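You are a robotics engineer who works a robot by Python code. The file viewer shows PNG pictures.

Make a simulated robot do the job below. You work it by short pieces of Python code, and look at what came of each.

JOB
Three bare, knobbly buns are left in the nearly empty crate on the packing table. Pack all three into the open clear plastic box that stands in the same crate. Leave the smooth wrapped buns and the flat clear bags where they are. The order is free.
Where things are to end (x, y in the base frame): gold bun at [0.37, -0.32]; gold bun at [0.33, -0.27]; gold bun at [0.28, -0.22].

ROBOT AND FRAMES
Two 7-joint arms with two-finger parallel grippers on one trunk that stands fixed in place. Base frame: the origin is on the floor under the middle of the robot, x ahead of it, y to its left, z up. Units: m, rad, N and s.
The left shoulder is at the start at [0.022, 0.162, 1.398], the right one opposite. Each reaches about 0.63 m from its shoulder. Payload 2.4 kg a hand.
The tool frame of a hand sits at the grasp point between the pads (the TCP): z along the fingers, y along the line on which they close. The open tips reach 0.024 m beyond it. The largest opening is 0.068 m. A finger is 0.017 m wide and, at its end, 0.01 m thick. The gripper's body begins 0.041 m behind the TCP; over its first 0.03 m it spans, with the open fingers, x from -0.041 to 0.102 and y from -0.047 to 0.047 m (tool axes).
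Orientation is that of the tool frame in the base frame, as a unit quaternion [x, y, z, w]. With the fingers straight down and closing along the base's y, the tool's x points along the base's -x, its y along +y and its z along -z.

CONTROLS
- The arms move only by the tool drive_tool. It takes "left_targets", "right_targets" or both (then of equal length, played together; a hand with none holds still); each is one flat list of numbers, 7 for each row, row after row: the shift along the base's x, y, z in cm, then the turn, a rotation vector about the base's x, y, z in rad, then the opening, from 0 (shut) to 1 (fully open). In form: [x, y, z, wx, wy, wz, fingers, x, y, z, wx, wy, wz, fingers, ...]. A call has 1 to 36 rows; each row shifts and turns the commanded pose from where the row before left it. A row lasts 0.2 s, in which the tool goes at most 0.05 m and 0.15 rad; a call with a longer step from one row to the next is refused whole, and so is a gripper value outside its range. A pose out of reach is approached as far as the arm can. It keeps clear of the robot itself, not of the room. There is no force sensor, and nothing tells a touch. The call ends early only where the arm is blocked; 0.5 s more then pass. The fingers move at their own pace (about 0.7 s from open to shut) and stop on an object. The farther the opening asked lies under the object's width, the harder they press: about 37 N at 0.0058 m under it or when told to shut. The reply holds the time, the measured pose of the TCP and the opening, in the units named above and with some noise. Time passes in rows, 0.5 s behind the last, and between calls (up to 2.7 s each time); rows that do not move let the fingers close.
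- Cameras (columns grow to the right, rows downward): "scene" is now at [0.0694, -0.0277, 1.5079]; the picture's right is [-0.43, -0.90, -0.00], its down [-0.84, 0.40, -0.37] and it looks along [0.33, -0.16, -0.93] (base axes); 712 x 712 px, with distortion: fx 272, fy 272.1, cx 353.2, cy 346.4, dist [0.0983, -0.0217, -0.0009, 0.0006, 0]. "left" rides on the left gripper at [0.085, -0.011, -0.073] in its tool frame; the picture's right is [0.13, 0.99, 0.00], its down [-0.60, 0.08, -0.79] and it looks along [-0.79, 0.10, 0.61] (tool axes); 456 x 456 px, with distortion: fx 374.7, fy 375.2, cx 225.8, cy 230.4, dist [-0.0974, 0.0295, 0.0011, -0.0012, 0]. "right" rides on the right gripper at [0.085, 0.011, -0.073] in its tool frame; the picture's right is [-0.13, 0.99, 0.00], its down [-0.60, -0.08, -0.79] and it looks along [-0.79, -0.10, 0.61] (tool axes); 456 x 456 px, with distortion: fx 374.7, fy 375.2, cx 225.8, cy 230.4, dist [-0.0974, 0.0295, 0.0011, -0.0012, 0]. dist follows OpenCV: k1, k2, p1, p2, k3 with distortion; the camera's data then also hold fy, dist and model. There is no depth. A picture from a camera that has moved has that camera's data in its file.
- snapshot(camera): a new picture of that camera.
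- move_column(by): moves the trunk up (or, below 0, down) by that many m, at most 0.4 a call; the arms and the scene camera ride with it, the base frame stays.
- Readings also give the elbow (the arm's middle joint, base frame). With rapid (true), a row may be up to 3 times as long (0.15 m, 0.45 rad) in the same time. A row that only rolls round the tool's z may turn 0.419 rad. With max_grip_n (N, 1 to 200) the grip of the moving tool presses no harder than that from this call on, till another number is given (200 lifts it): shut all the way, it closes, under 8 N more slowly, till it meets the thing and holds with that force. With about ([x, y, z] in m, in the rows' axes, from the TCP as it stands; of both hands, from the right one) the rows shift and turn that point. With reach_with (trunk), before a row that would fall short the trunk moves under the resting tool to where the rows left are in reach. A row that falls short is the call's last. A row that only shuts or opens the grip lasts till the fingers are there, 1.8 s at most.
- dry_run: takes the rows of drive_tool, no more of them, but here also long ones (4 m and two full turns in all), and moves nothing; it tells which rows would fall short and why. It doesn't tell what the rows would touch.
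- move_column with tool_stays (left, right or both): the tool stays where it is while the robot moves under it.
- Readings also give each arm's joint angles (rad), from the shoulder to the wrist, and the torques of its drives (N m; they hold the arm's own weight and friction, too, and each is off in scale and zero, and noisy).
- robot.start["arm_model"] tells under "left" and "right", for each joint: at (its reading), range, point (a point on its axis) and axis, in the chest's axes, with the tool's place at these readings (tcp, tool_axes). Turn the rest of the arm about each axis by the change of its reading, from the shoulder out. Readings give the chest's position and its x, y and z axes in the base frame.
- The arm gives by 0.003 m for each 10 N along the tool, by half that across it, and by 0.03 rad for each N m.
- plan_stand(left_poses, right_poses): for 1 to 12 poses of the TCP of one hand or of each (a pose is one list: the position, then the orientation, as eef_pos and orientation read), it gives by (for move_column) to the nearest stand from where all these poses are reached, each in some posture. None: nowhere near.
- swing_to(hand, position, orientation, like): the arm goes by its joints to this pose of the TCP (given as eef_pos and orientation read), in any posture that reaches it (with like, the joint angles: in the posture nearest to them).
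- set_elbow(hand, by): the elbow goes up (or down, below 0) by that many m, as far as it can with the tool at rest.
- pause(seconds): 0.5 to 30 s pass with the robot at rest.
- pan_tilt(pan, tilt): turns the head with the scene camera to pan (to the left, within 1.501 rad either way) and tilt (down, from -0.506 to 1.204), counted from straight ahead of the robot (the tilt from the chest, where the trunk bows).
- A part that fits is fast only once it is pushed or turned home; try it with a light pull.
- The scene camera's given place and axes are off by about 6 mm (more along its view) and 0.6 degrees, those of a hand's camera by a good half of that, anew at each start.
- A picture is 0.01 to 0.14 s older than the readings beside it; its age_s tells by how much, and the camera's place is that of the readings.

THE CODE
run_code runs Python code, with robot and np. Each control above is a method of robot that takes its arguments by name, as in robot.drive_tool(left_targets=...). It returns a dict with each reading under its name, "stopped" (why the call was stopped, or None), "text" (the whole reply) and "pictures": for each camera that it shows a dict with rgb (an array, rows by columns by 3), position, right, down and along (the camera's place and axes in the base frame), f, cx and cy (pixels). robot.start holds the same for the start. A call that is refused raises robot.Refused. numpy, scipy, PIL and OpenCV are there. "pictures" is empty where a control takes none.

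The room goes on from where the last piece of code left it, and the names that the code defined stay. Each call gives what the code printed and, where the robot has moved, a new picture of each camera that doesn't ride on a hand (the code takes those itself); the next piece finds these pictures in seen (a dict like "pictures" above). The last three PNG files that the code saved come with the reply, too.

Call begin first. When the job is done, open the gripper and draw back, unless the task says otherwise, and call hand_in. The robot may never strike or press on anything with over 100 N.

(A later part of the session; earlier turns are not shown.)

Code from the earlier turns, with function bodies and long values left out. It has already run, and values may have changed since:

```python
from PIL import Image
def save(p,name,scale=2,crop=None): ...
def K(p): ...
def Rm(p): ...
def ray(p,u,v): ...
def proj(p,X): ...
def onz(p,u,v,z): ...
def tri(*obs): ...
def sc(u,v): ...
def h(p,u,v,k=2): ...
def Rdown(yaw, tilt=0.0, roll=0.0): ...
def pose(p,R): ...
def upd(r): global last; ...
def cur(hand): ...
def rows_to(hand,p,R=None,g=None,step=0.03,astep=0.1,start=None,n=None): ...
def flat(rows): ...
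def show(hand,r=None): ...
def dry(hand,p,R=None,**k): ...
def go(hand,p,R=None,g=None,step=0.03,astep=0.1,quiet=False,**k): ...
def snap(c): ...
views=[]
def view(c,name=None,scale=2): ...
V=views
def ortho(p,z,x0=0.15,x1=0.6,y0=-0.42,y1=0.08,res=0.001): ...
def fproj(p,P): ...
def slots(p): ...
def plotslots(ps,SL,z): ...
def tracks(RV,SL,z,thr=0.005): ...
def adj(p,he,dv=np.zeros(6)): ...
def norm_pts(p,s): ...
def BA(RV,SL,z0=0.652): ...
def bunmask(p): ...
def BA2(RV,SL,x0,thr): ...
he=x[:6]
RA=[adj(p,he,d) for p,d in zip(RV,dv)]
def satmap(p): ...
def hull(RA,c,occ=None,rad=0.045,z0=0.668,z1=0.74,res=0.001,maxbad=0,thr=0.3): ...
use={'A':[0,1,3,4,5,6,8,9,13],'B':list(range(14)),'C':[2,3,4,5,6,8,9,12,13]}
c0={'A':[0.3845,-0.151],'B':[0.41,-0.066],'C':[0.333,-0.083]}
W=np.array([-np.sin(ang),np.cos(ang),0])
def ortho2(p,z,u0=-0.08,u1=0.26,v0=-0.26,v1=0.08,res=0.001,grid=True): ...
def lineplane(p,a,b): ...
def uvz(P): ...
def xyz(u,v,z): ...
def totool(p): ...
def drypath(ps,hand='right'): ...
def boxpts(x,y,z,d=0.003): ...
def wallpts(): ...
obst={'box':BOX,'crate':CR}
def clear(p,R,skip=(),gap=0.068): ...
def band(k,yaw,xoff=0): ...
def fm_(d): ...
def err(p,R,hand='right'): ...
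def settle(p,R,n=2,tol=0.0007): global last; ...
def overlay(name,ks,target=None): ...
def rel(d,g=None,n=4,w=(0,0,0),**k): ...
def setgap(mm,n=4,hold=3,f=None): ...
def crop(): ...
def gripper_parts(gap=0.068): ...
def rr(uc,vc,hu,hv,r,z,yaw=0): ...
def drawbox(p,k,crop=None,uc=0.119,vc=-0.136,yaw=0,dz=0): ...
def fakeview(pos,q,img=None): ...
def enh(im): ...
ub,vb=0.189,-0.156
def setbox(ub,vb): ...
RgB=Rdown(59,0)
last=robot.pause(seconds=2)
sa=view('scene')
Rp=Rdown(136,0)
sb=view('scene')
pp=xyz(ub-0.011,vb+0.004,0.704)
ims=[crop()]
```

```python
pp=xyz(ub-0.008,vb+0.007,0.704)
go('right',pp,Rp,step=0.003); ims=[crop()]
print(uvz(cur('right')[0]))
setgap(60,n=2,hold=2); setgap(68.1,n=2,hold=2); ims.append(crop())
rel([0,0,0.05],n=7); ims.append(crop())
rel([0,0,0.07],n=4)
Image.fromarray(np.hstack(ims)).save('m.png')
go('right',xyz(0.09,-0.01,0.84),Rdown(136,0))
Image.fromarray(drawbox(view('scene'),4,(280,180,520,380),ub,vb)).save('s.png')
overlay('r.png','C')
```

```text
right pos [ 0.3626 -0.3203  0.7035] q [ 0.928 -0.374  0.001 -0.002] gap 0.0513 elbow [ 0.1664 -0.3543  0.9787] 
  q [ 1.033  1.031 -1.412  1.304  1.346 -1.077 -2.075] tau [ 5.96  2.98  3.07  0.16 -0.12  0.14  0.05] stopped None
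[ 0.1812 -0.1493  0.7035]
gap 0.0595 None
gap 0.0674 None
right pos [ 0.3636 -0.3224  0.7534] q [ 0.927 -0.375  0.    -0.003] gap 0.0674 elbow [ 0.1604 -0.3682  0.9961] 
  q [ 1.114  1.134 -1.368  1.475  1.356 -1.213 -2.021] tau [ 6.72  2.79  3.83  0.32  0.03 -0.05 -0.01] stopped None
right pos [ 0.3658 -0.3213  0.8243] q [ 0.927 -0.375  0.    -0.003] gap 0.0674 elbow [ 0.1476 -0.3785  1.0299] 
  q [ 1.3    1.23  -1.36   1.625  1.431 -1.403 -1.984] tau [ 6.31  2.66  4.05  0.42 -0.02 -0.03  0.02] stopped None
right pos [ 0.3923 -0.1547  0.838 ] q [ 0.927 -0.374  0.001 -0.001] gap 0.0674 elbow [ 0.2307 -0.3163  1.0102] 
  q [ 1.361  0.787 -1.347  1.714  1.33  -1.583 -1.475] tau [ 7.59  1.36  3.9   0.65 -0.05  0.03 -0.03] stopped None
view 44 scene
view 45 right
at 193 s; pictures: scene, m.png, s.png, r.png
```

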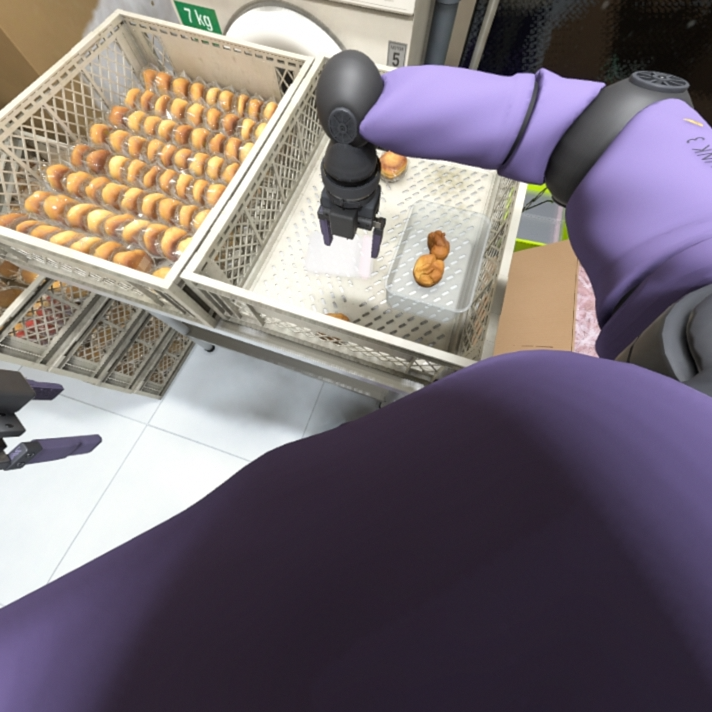

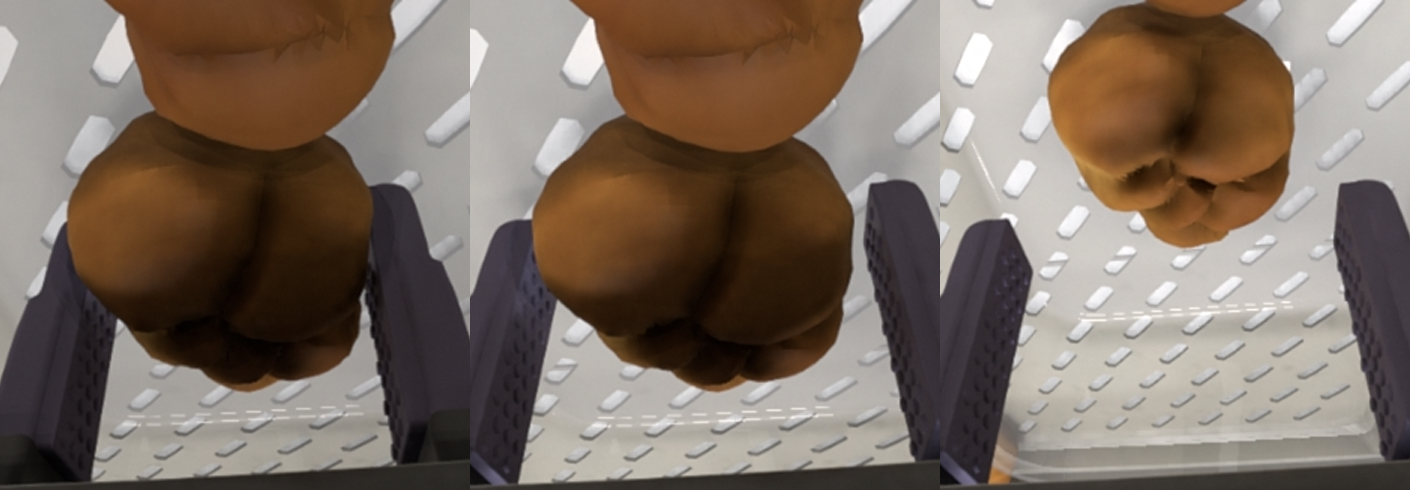

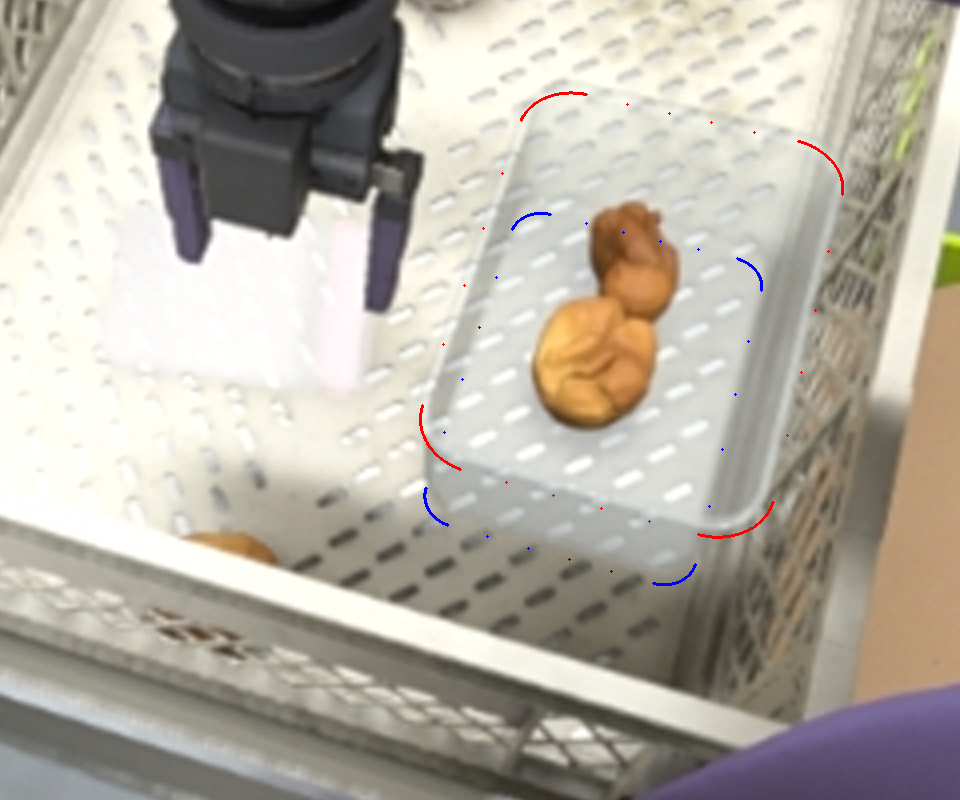

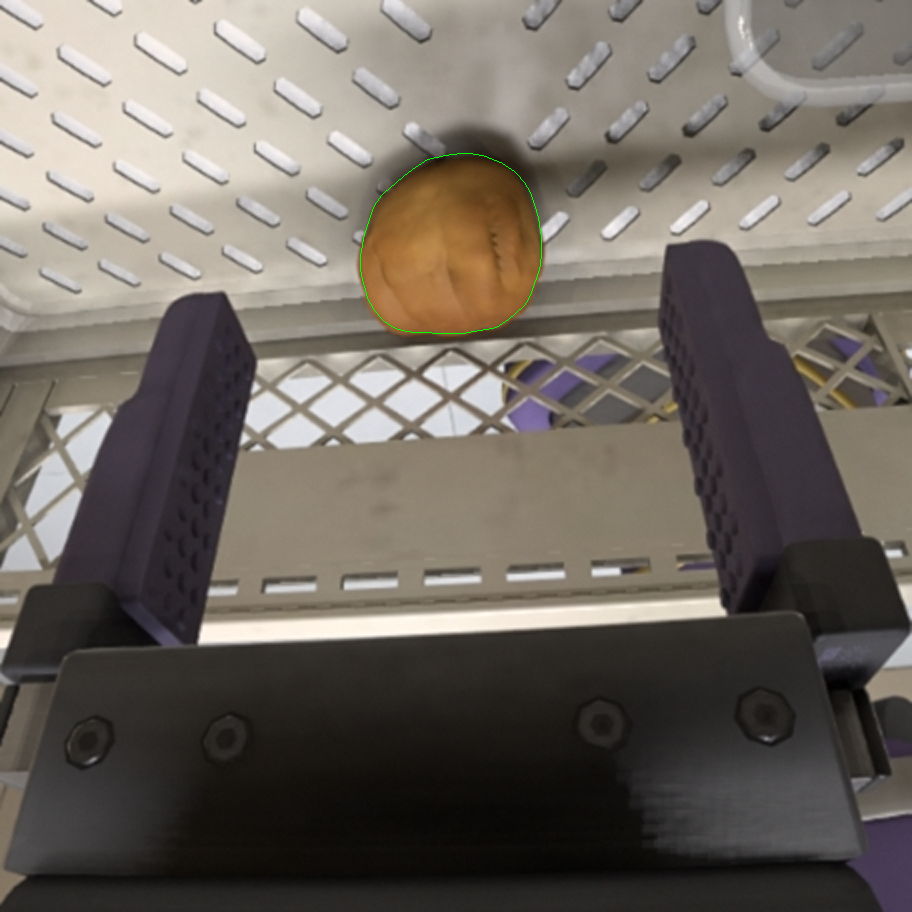

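```python
del obst['B']
setgap(68.1,n=1,hold=2,f=20)
Cviews=[adj(views[-1],he)]
for yaw in (132,136,140):
    cC,wC=band('C',yaw); Rg=Rdown(yaw,17); p=np.array([cC[0],cC[1],0.690])-Rg.apply([0,0,0.012])
    print(yaw,cC,wC,p,fm_(clear(p,Rg,skip='C')))
cC,wC=band('C',137); RgC=Rdown(137,17); pC=np.array([cC[0],cC[1],0.690])-RgC.apply([0,-0.0005,0.012])
hov=pC-RgC.apply([0,0,0.10]); drypath([(hov,RgC),(pC,RgC)])
go('right',hov,RgC,step=0.015); 
hov=pC-RgC.apply([0,0,0.05]); go('right',hov,RgC,step=0.01); err(hov,RgC); Cviews.append(overlay('r.png','C',(pC,RgC)))
```

```text
gap 0.0674 None
132 [ 0.337  -0.0872  0.6926] 0.06648276939829742 [ 0.3394 -0.0898  0.7015] {'fing-crate': 19.9, 'fing-floor': 6.0, 'body-crate': 9.2}
136 [ 0.3371 -0.0871  0.6926] 0.06604391585669189 [ 0.3397 -0.0896  0.7015] {'fing-floor': 6.0, 'body-crate': 10.8}
140 [ 0.3372 -0.087   0.6926] 0.0660262846533944 [ 0.3399 -0.0893  0.7015] {'fing-crate': 18.6, 'fing-floor': 6.0, 'body-crate': 8.1}
3 every row is in reach
right pos [ 0.3603 -0.1105  0.7978] q [ 0.92  -0.363 -0.135 -0.052] gap 0.0674 elbow [ 0.231  -0.2973  0.9818] 
  q [ 1.234  0.702 -1.346  1.609  1.506 -1.487 -1.531] tau [7.85 1.39 3.66 1.3  0.13 0.08 0.02] stopped None
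right pos [ 0.3499 -0.0999  0.7489] q [ 0.92  -0.362 -0.14  -0.056] gap 0.0674 elbow [ 0.2279 -0.2878  0.9602] 
  q [ 1.129  0.651 -1.382  1.538  1.431 -1.377 -1.564] tau [ 7.2   1.29  3.42  1.32  0.12  0.09 -0.02] stopped None
err tool mm [0.0378 0.1367 0.3972] rot deg [0.3042 0.1853 0.0285]
view 46 right
at 197 s; pictures: scene, r.png
```

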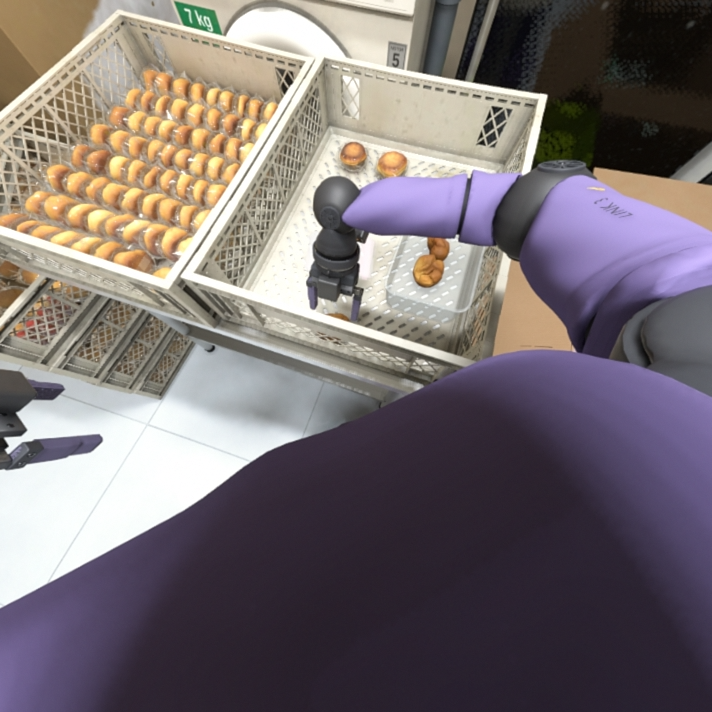

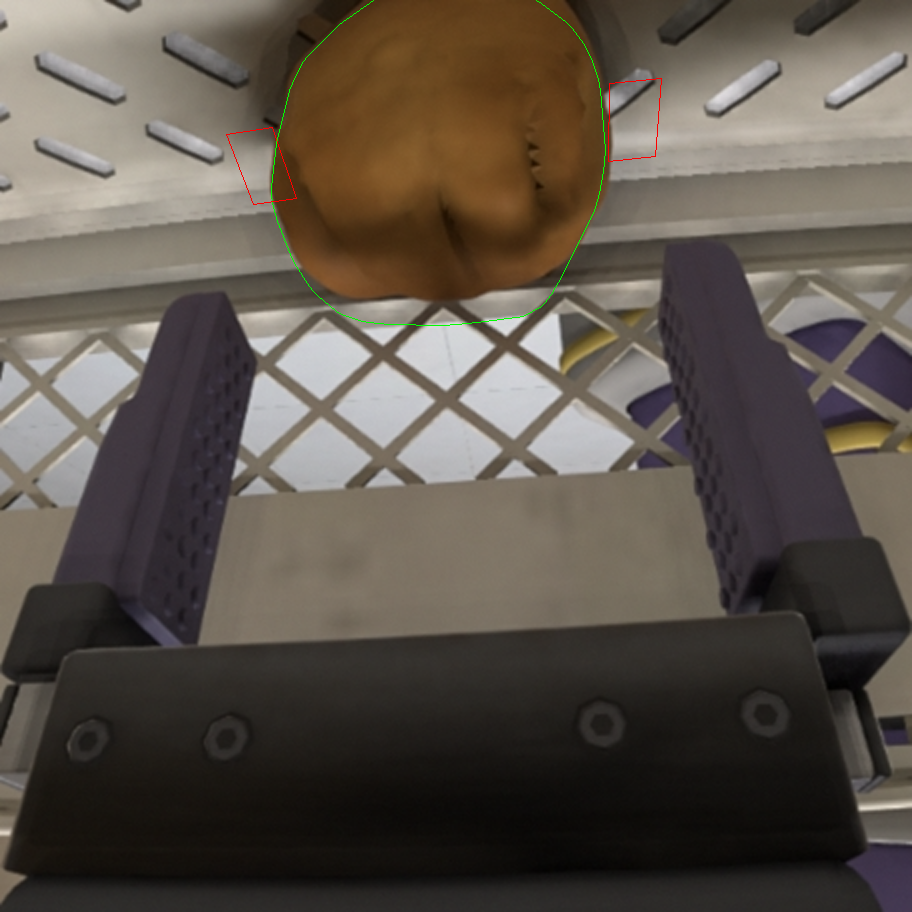

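```python
setgap(58,n=1,hold=2); setgap(68.1,n=1,hold=3)
hov=pC-RgC.apply([0,0,0.03]); go('right',hov,RgC,step=0.006); err(hov,RgC); Cviews.append(overlay('r.png','C',(pC,RgC)))
P=hull([RA[i] for i in use['C']]+Cviews,c0['C'],res=0.0007); 
Q=RgC.inv().apply(P-pC)
for x0 in (-0.006,0,0.006):
    B=Q[(np.abs(Q[:,0]-x0)<0.0085)&(Q[:,2]<0.024)]; print(x0,B[:,1].min(),B[:,1].max(),np.ptp(B[:,1]), 'z at extremes',B[B[:,1].argmin(),2],B[B[:,1].argmax(),2])
print(P[:,2].max())
```

```text
gap 0.0576 None
gap 0.0675 None
right pos [ 0.3454 -0.0961  0.731 ] q [ 0.92  -0.363 -0.138 -0.054] gap 0.0675 elbow [ 0.2237 -0.2777  0.95  ] 
  q [ 1.093  0.627 -1.401  1.51   1.395 -1.339 -1.564] tau [7.2  1.37 3.27 1.68 0.1  0.08 0.01] stopped None
err tool mm [-0.3544  0.4265 -0.765 ] rot deg [-0.0055  0.0637 -0.0578]
view 47 right
-0.006 -0.03313228105691606 0.03182538029709191 0.06495766135400796 z at extremes 0.010894916496848605 0.019626667357808183
0 -0.03313228105691606 0.03182538029709191 0.06495766135400796 z at extremes 0.010894916496848605 0.019626667357808183
0.006 -0.03295953736146772 0.03182538029709191 0.06478491765855962 z at extremes 0.010118045295257339 0.019626667357808183
0.7303000000000031
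at 200 s; pictures: scene, r.png
```

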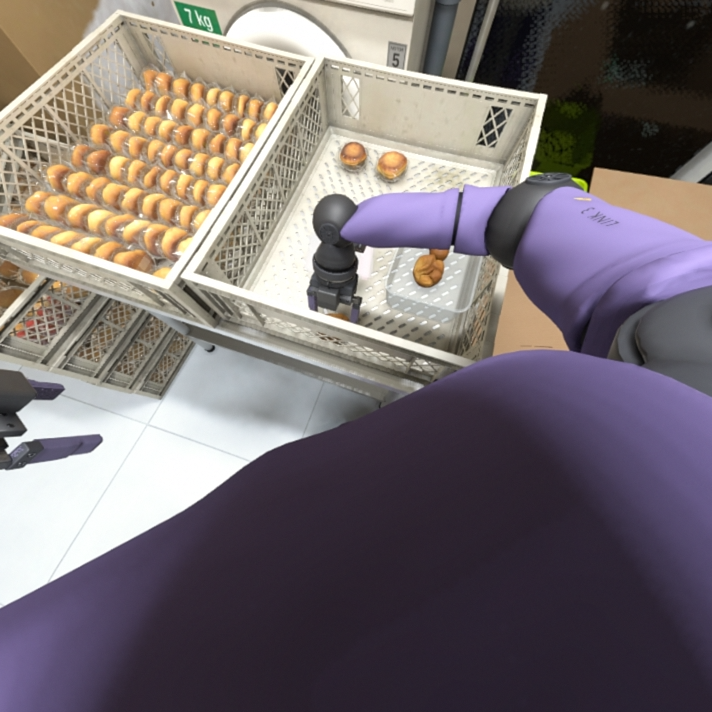

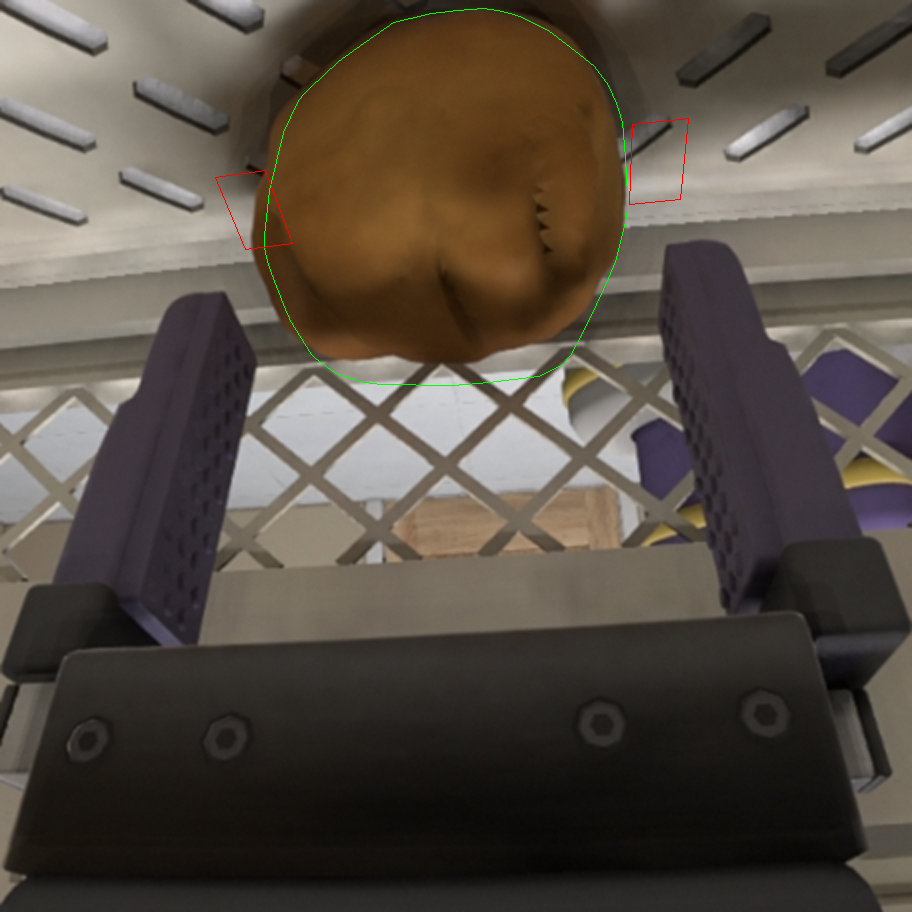

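```python
rel(RgC.apply([0,-0.0012,0.011]),n=4); err(pC,RgC); ims=[crop()]
rel(RgC.apply([0,0,0.007]),n=3); err(pC,RgC); ims.append(crop())
Image.fromarray(np.hstack(ims)).save('m.png')
```

```text
right pos [ 0.3435 -0.0929  0.7205] q [ 0.92  -0.364 -0.137 -0.053] gap 0.0675 elbow [ 0.2256 -0.2787  0.9439] 
  q [ 1.073  0.604 -1.408  1.482  1.379 -1.316 -1.569] tau [7.33 1.03 3.22 1.66 0.13 0.02 0.04] stopped None
err tool mm [ -0.7003  -0.618  -19.6795] rot deg [-0.1682  0.006  -0.1537]
right pos [ 0.343  -0.0913  0.7146] q [ 0.92  -0.363 -0.137 -0.053] gap 0.0675 elbow [ 0.2232 -0.2749  0.9427] 
  q [ 1.061  0.593 -1.412  1.461  1.37  -1.302 -1.58 ] tau [7.52 0.81 3.2  1.69 0.12 0.02 0.04] stopped None
err tool mm [ -0.3686  -1.4472 -13.6113] rot deg [-0.1525 -0.0002 -0.0483]
at 202 s; pictures: scene, m.png
```

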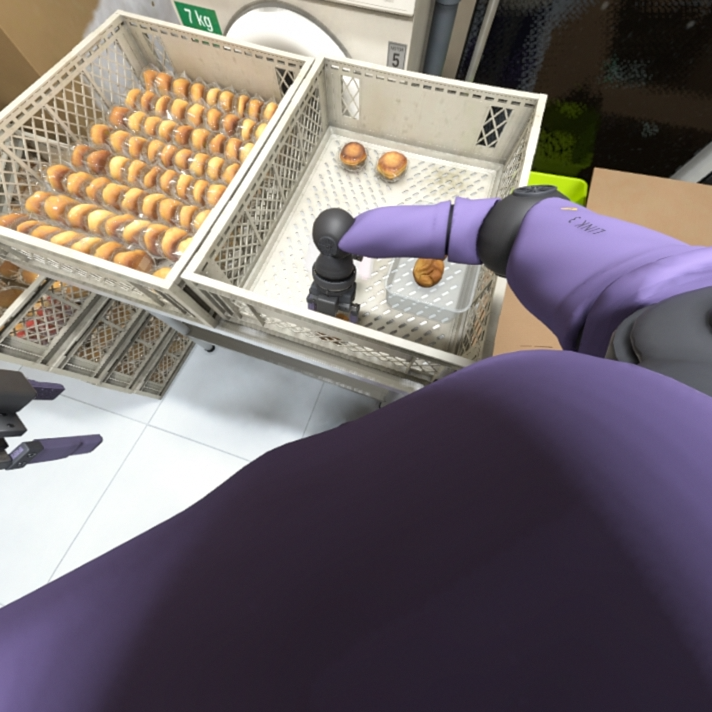

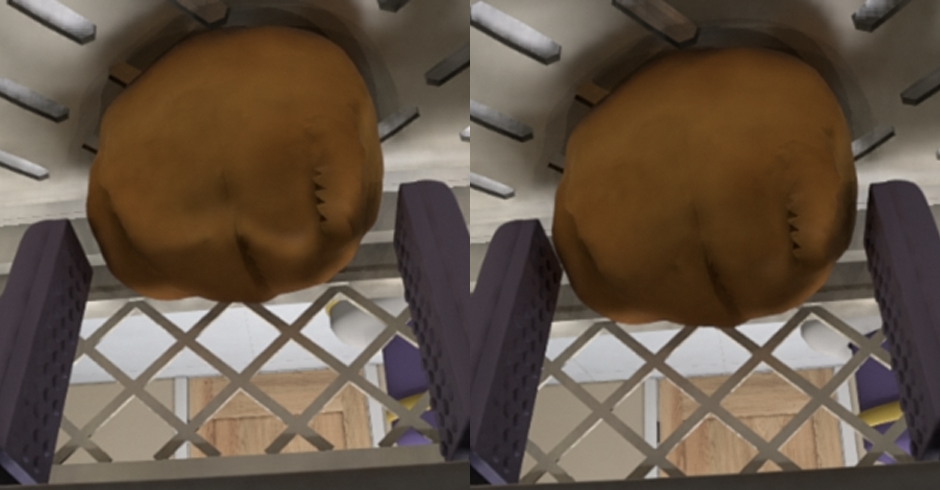

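```python
rel(RgC.apply([0,0,0.007]),n=4); err(pC,RgC); ims=[crop()]
rel(RgC.apply([0,0,0.006]),n=4); err(pC,RgC); ims.append(crop())
Image.fromarray(np.hstack(ims)).save('m.png')
```

```text
right pos [ 0.3417 -0.0905  0.7058] q [ 0.92  -0.364 -0.137 -0.053] gap 0.0675 elbow [ 0.2247 -0.2698  0.9383] 
  q [ 1.045  0.583 -1.417  1.443  1.36  -1.286 -1.585] tau [7.23 0.58 3.14 1.35 0.17 0.02 0.  ] stopped None
err tool mm [ 0.7733 -1.1457 -4.7584] rot deg [-0.1682  0.006  -0.1537]
right pos [ 0.3411 -0.0893  0.7001] q [ 0.92  -0.364 -0.138 -0.052] gap 0.0675 elbow [ 0.2228 -0.272   0.9359] 
  q [ 1.035  0.571 -1.421  1.421  1.353 -1.272 -1.595] tau [7.2  0.57 3.07 1.76 0.17 0.01 0.  ] stopped None
err tool mm [ 1.2376 -1.6141  1.0601] rot deg [-0.232   0.1529 -0.1317]
at 204 s; pictures: scene, m.png
```

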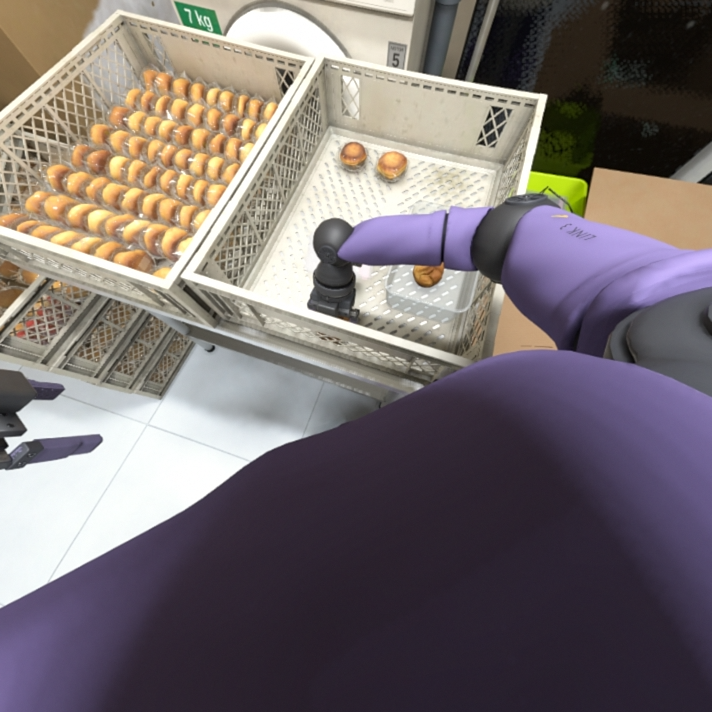

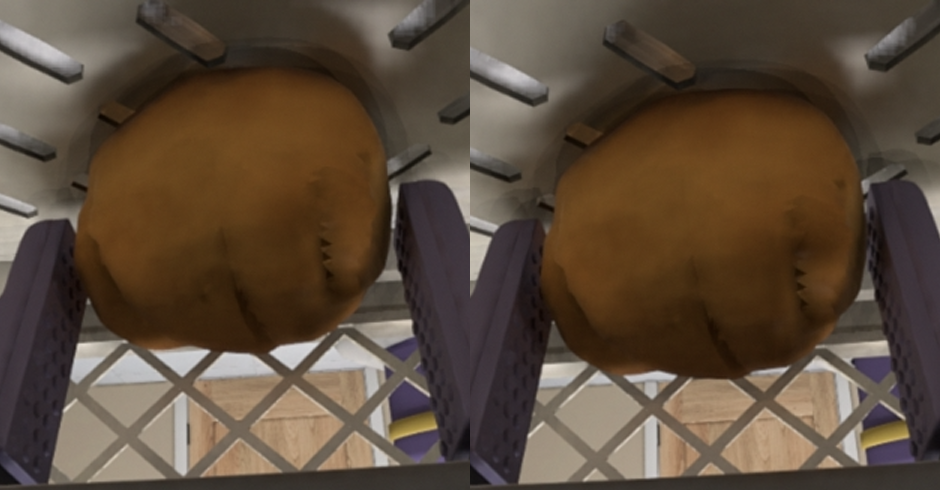

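```python
setgap(61,n=1,hold=3,f=2); setgap(56.5,n=1,hold=4); ims=[crop()]; gC=cur('right')
rel(RgC.apply([0.003,0,-0.013]),n=6); ims.append(crop())
last=robot.pause(seconds=2); ims.append(crop()); print(last['right_finger_gap'])
Image.fromarray(np.hstack(ims)).save('m.png')
```

```text
gap 0.0607 None
gap 0.0568 None
right pos [ 0.3446 -0.0948  0.7117] q [ 0.92  -0.363 -0.134 -0.054] gap 0.0568 elbow [ 0.2232 -0.2773  0.9391] 
  q [ 1.054  0.597 -1.407  1.452  1.365 -1.299 -1.592] tau [ 7.96  0.51  3.44  1.23  0.23 -0.06 -0.03] stopped None
0.0568
at 216 s; pictures: scene, m.png
```

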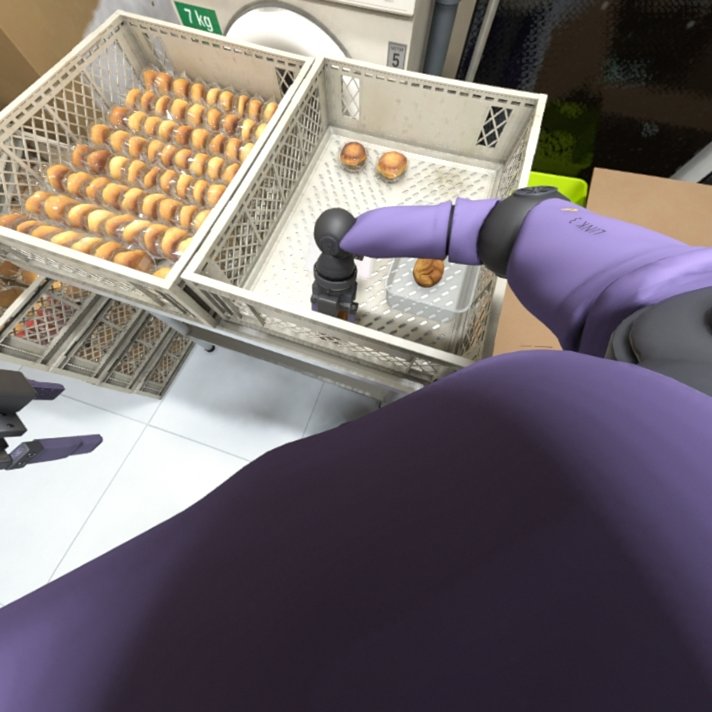

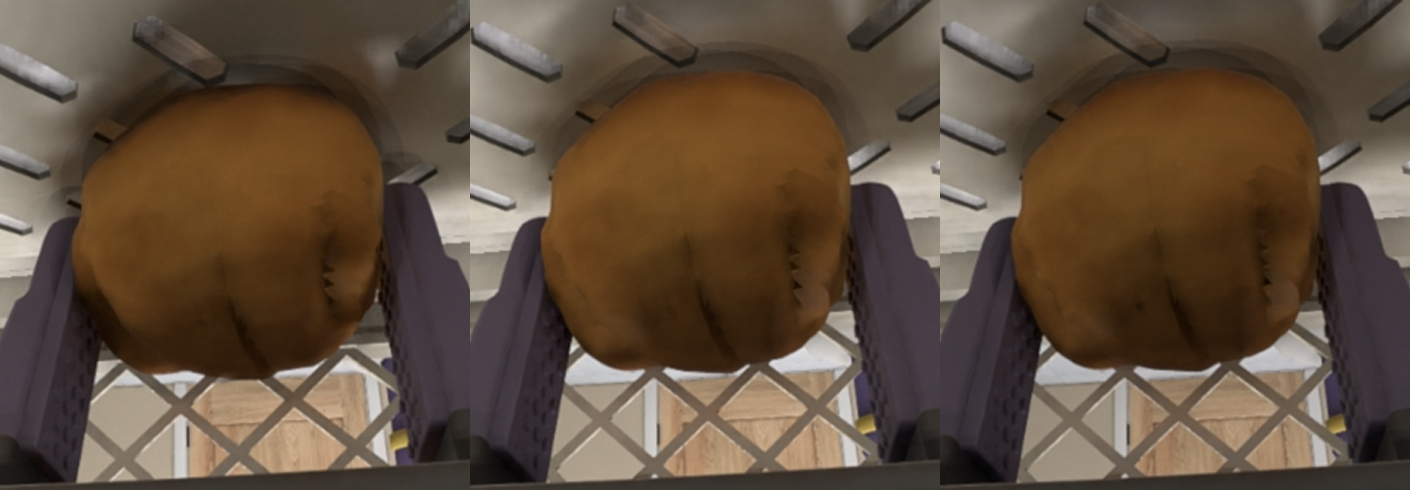

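```python
setgap(53,n=1,hold=4); ims=[crop()]
rel(RgC.apply([0.003,0,-0.015]),n=6); ims.append(crop())
last=robot.pause(seconds=2); ims.append(crop()); print(last['right_finger_gap'])
Image.fromarray(np.hstack(ims)).save('m.png')
```

```text
gap 0.0533 None
right pos [ 0.3495 -0.0967  0.7243] q [ 0.92  -0.363 -0.136 -0.053] gap 0.0533 elbow [ 0.2269 -0.2768  0.9497] 
  q [ 1.08   0.611 -1.391  1.464  1.386 -1.333 -1.599] tau [ 7.97  0.87  3.34  1.67  0.15 -0.1   0.03] stopped None
0.0533
at 221 s; pictures: scene, m.png
```

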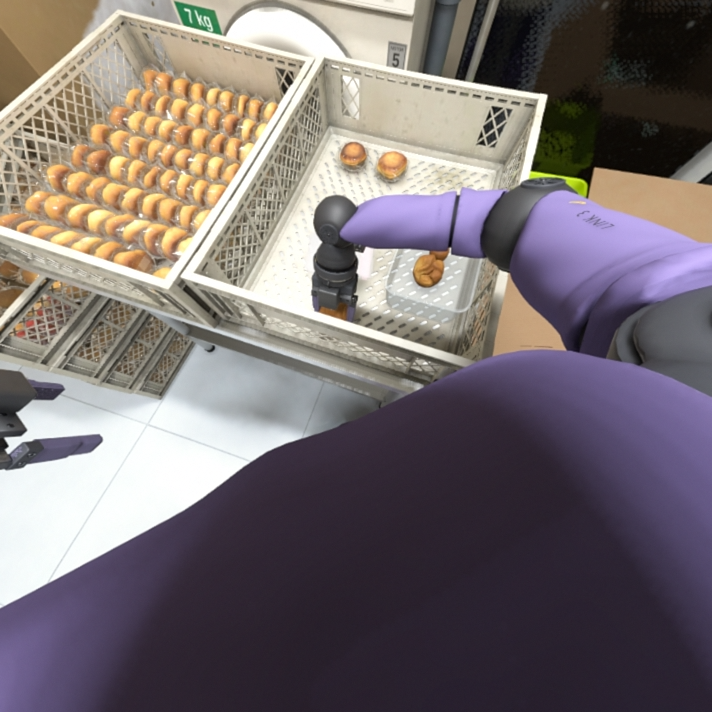

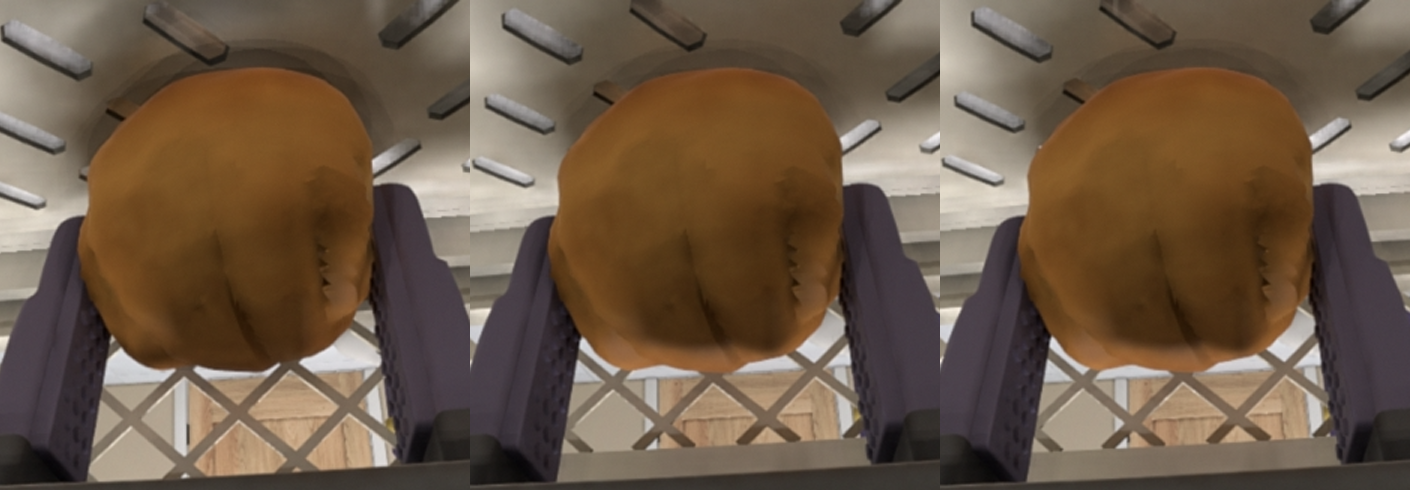

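```python
s44=V[44]
print('B near end',uvz(onz(s44,280+585.5/4-.5,180+437.5/4-.5,0.683)))
f3=fakeview([0.3636,-0.3224,0.7534],[0.927,-0.375,0.,-0.003])
print('box near floor edge',uvz(onz(f3,(100+145)/1.5,321/1.5,0.672)),uvz(onz(f3,(100+350)/1.5,307/1.5,0.672)))
Rp=Rdown(136,9); pp=xyz(ub-0.0735,vb-0.008,0.694)-Rp.apply([0.001,0,0.013]); print(pp,uvz(pp),fm_(clear(pp,Rp,skip='C',gap=0.068)))
p1=cur('right')[0]+RgC.apply([0.012,0,-0.10])
drypath([(p1,RgC),(pp+[0,0,0.125],Rp),(pp,Rp)])
go('right',p1,RgC,step=0.012); ims=[crop()]
go('right',pp+[0,0,0.12],Rp,step=0.014); ims.append(crop())
Image.fromarray(np.hstack(ims)).save('m.png')
Image.fromarray(drawbox(view('scene'),4,(280,180,520,380),ub,vb)).save('s.png')
```

```text
B near end [ 0.1478 -0.1558  0.683 ]
box near floor edge [ 0.0853 -0.0957  0.672 ] [ 0.0832 -0.1833  0.672 ]
[ 0.3059 -0.2859  0.707 ] [ 0.1165 -0.164   0.707 ] {'fing-box': 19.7, 'fing-floor': 12.0, 'body-box': 19.6}
7 every row is in reach
right pos [ 0.3806 -0.1273  0.8161] q [ 0.92  -0.363 -0.138 -0.057] gap 0.0533 elbow [ 0.2348 -0.2981  0.9917] 
  q [ 1.285  0.705 -1.312  1.517  1.559 -1.545 -1.625] tau [ 8.43  1.2   3.84  1.3   0.24 -0.06  0.02] stopped None
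right pos [ 0.3061 -0.2862  0.8286] q [ 0.924 -0.373 -0.075 -0.029] gap 0.0533 elbow [ 0.1171 -0.3885  1.0328] 
  q [ 1.15   1.353 -1.25   1.883  1.55  -1.447 -1.871] tau [ 5.33  2.58  3.82  0.57  0.07 -0.07  0.02] stopped None
view 48 scene
at 227 s; pictures: scene, m.png, s.png
```

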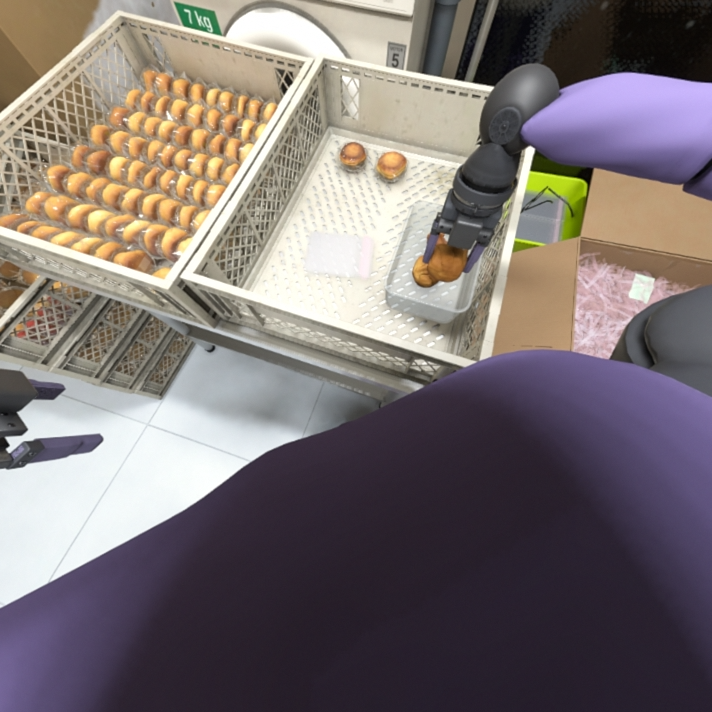

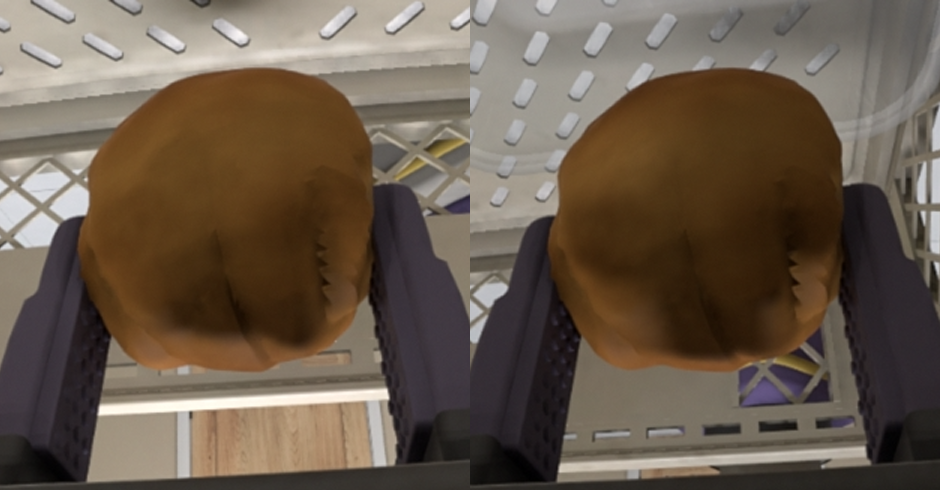

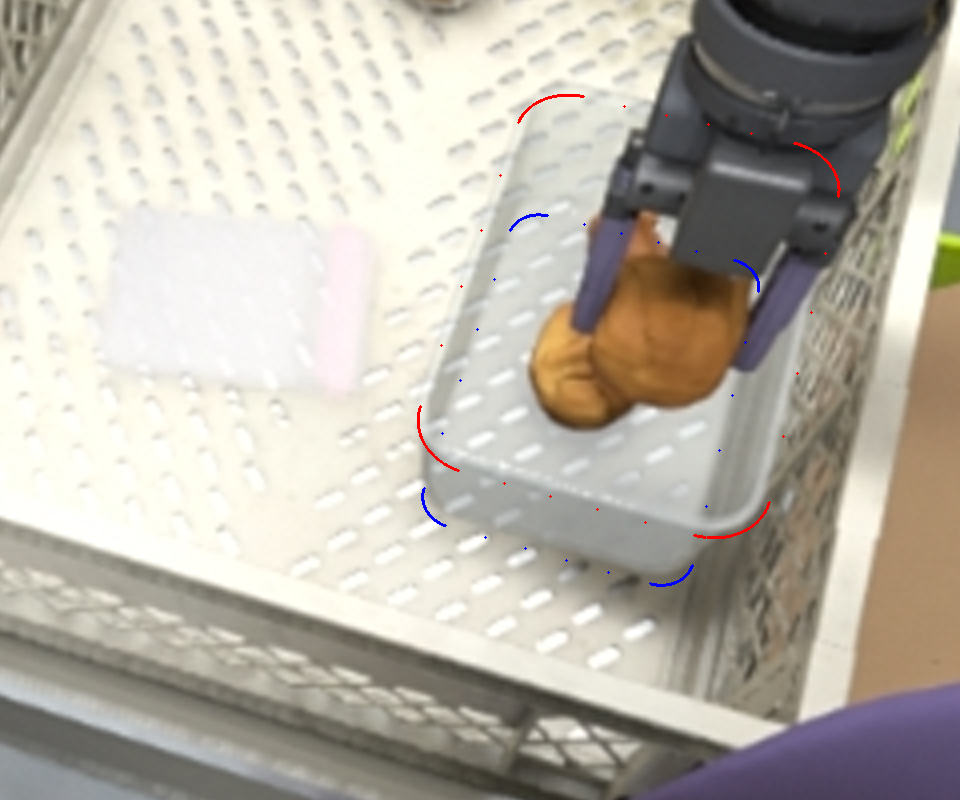

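```python
s48=V[48]
print('C near edge',uvz(onz(s48,280+668.5/4-.5,180+415.5/4-.5,0.808)),'tcp',uvz(cur('right')[0]))
go('right',pp+[0,0,0.045],Rp,step=0.012); ims=[crop()]
sa=view('scene')
go('right',pp+[0,0,0.018],Rp,step=0.006); ims.append(crop()); print(uvz(cur('right')[0]))
Image.fromarray(np.hstack(ims)).save('m.png')
Image.fromarray(np.hstack([drawbox(s,5,(370,220,500,350),ub,vb) for s in (sa,view('scene'))])).save('s.png')
```

```text
C near edge [ 0.0785 -0.1742  0.808 ] tcp [ 0.1169 -0.1641  0.8286]
right pos [ 0.3041 -0.2849  0.7512] q [ 0.924 -0.373 -0.072 -0.03 ] gap 0.0533 elbow [ 0.1302 -0.381   1.0085] 
  q [ 1.052  1.251 -1.403  1.731  1.449 -1.21  -1.913] tau [ 5.11  3.83  3.68  1.02 -0.01 -0.07  0.04] stopped None
view 49 scene
right pos [ 0.3086 -0.2852  0.7249] q [ 0.924 -0.373 -0.071 -0.03 ] gap 0.0533 elbow [ 0.14   -0.3733  0.9975] 
  q [ 1.005  1.187 -1.419  1.63   1.429 -1.148 -1.948] tau [ 5.    3.93  3.33  0.84  0.11  0.06 -0.05] stopped None
[ 0.118  -0.1616  0.7249]
view 50 scene
at 230 s; pictures: scene, m.png, s.png
```

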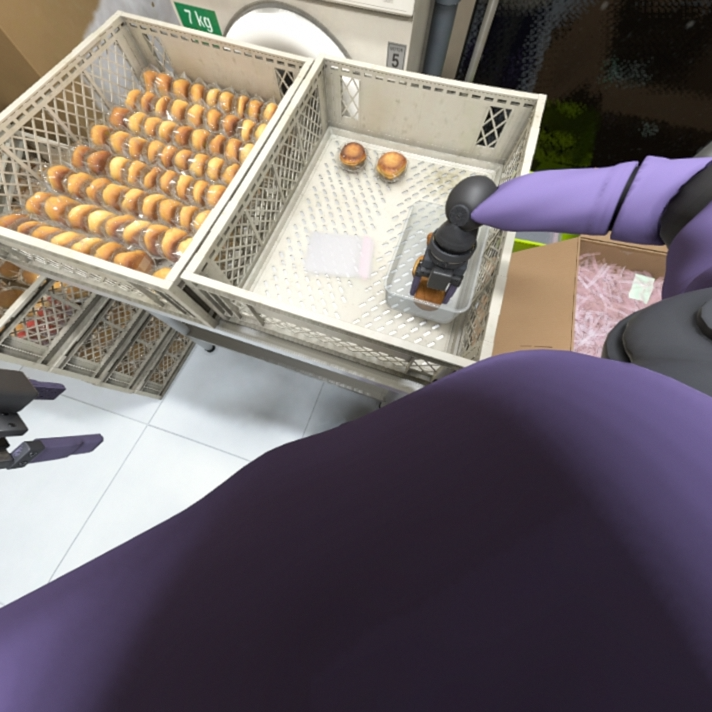

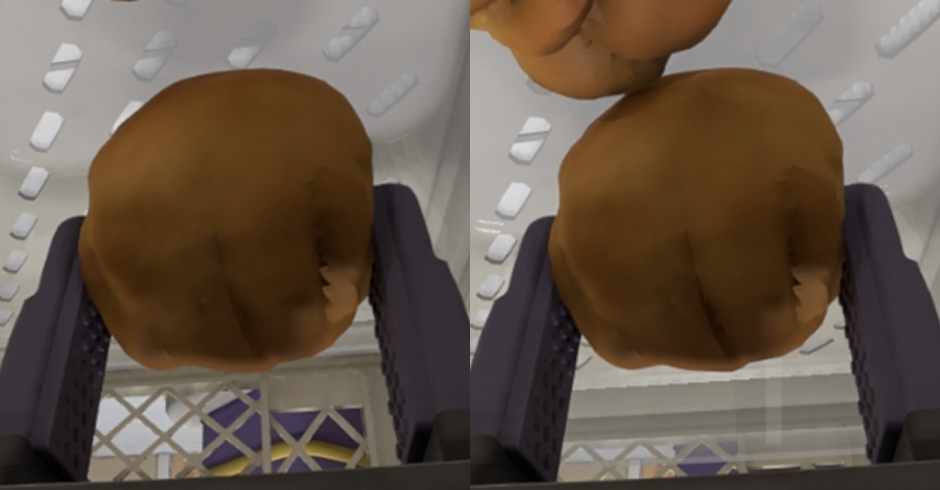

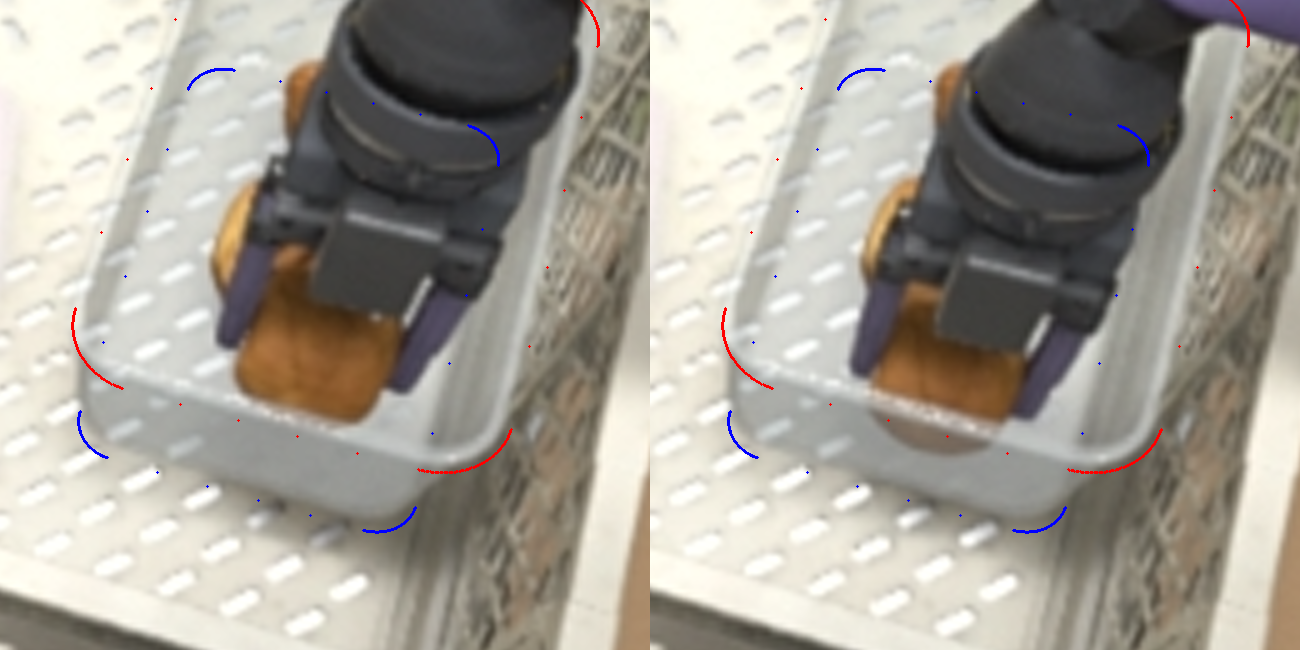

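```python
ims=[]
rel(-0.002*W+[0,0,-0.009],n=4); ims.append(crop())
rel([0,0,-0.005],n=3); ims.append(crop())
rel([0,0,-0.003],n=2); ims.append(crop()); print(uvz(cur('right')[0]))
Image.fromarray(np.hstack(ims)).save('m.png')
Image.fromarray(drawbox(view('scene'),5,(370,220,500,350),ub,vb)).save('s.png')
```

```text
right pos [ 0.3063 -0.288   0.7158] q [ 0.924 -0.373 -0.071 -0.03 ] gap 0.0533 elbow [ 0.1397 -0.3721  0.9955] 
  q [ 0.986  1.175 -1.422  1.602  1.426 -1.124 -1.963] tau [ 5.36  3.97  3.4   1.03  0.13 -0.07 -0.04] stopped None
right pos [ 0.3078 -0.2884  0.7122] q [ 0.924 -0.373 -0.071 -0.03 ] gap 0.0533 elbow [ 0.1426 -0.3716  0.9897] 
  q [ 0.977  1.164 -1.426  1.585  1.422 -1.114 -1.969] tau [5.29 3.43 3.16 0.76 0.01 0.01 0.02] stopped None
right pos [ 0.3068 -0.2867  0.7101] q [ 0.924 -0.373 -0.071 -0.03 ] gap 0.0533 elbow [ 0.1417 -0.3706  0.9917] 
  q [ 0.974  1.159 -1.426  1.578  1.421 -1.108 -1.97 ] tau [5.03 3.41 3.16 0.65 0.02 0.03 0.  ] stopped None
[ 0.1177 -0.1639  0.7101]
view 51 scene
at 233 s; pictures: scene, m.png, s.png
```

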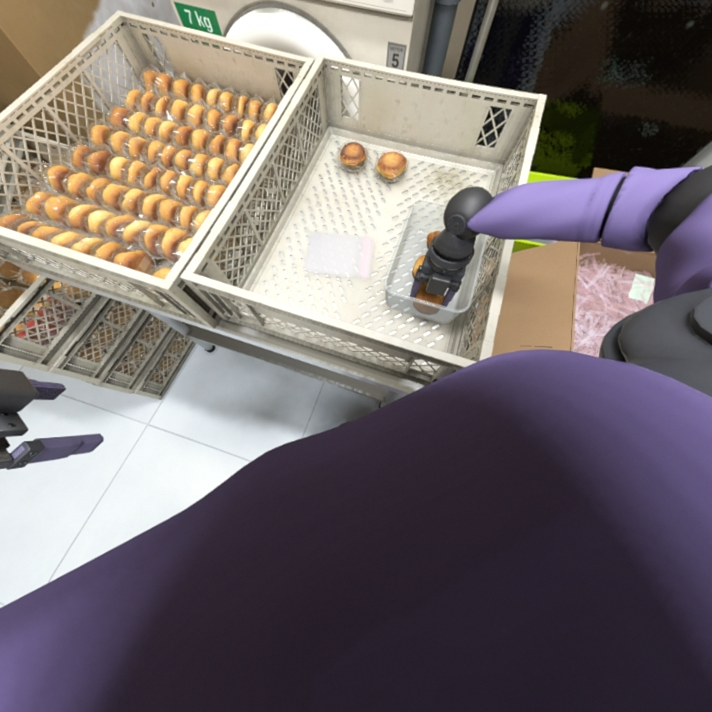

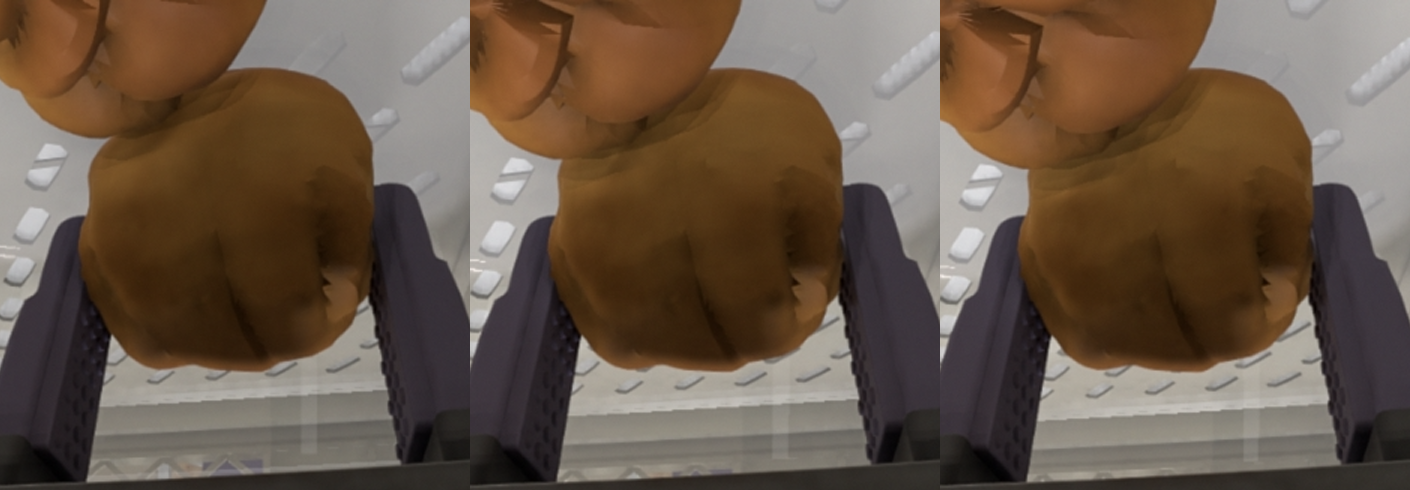

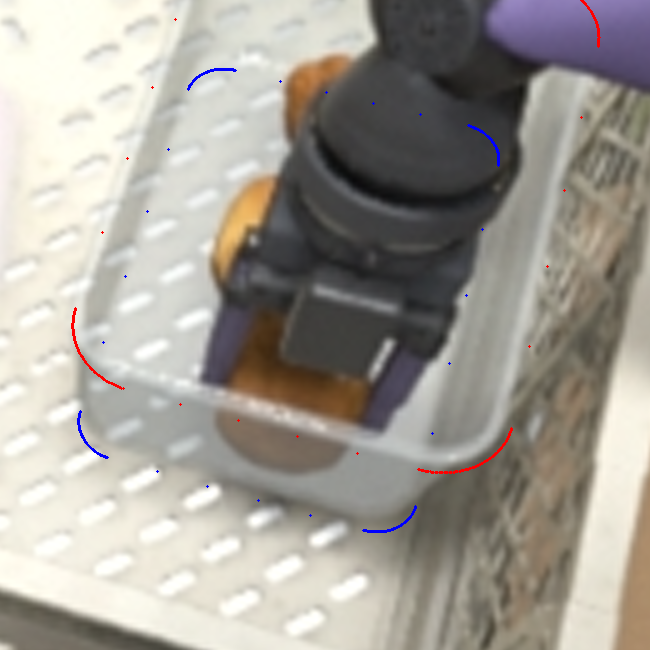

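```python
rel([0,0,-0.0045],n=3); ims=[crop()]
setgap(61,n=2,hold=2); setgap(68.1,n=2,hold=3); ims.append(crop())
rel(Rp.apply([0,0,-0.03]),n=6); ims.append(crop())
Image.fromarray(np.hstack(ims)).save('m.png')
```

```text
right pos [ 0.3066 -0.2876  0.7037] q [ 0.924 -0.373 -0.071 -0.03 ] gap 0.0533 elbow [ 0.1422 -0.3713  0.9877] 
  q [ 0.962  1.15  -1.429  1.566  1.417 -1.094 -1.974] tau [ 5.16  3.57  2.99  0.72  0.07 -0.05  0.  ] stopped None
gap 0.0606 None
gap 0.0676 None
right pos [ 0.3104 -0.2911  0.733 ] q [ 0.924 -0.373 -0.072 -0.03 ] gap 0.0676 elbow [ 0.1399 -0.3747  0.9969] 
  q [ 1.012  1.203 -1.395  1.635  1.443 -1.178 -1.963] tau [ 5.57  3.08  3.41  0.44  0.13 -0.1  -0.04] stopped None
at 238 s; pictures: scene, m.png
```

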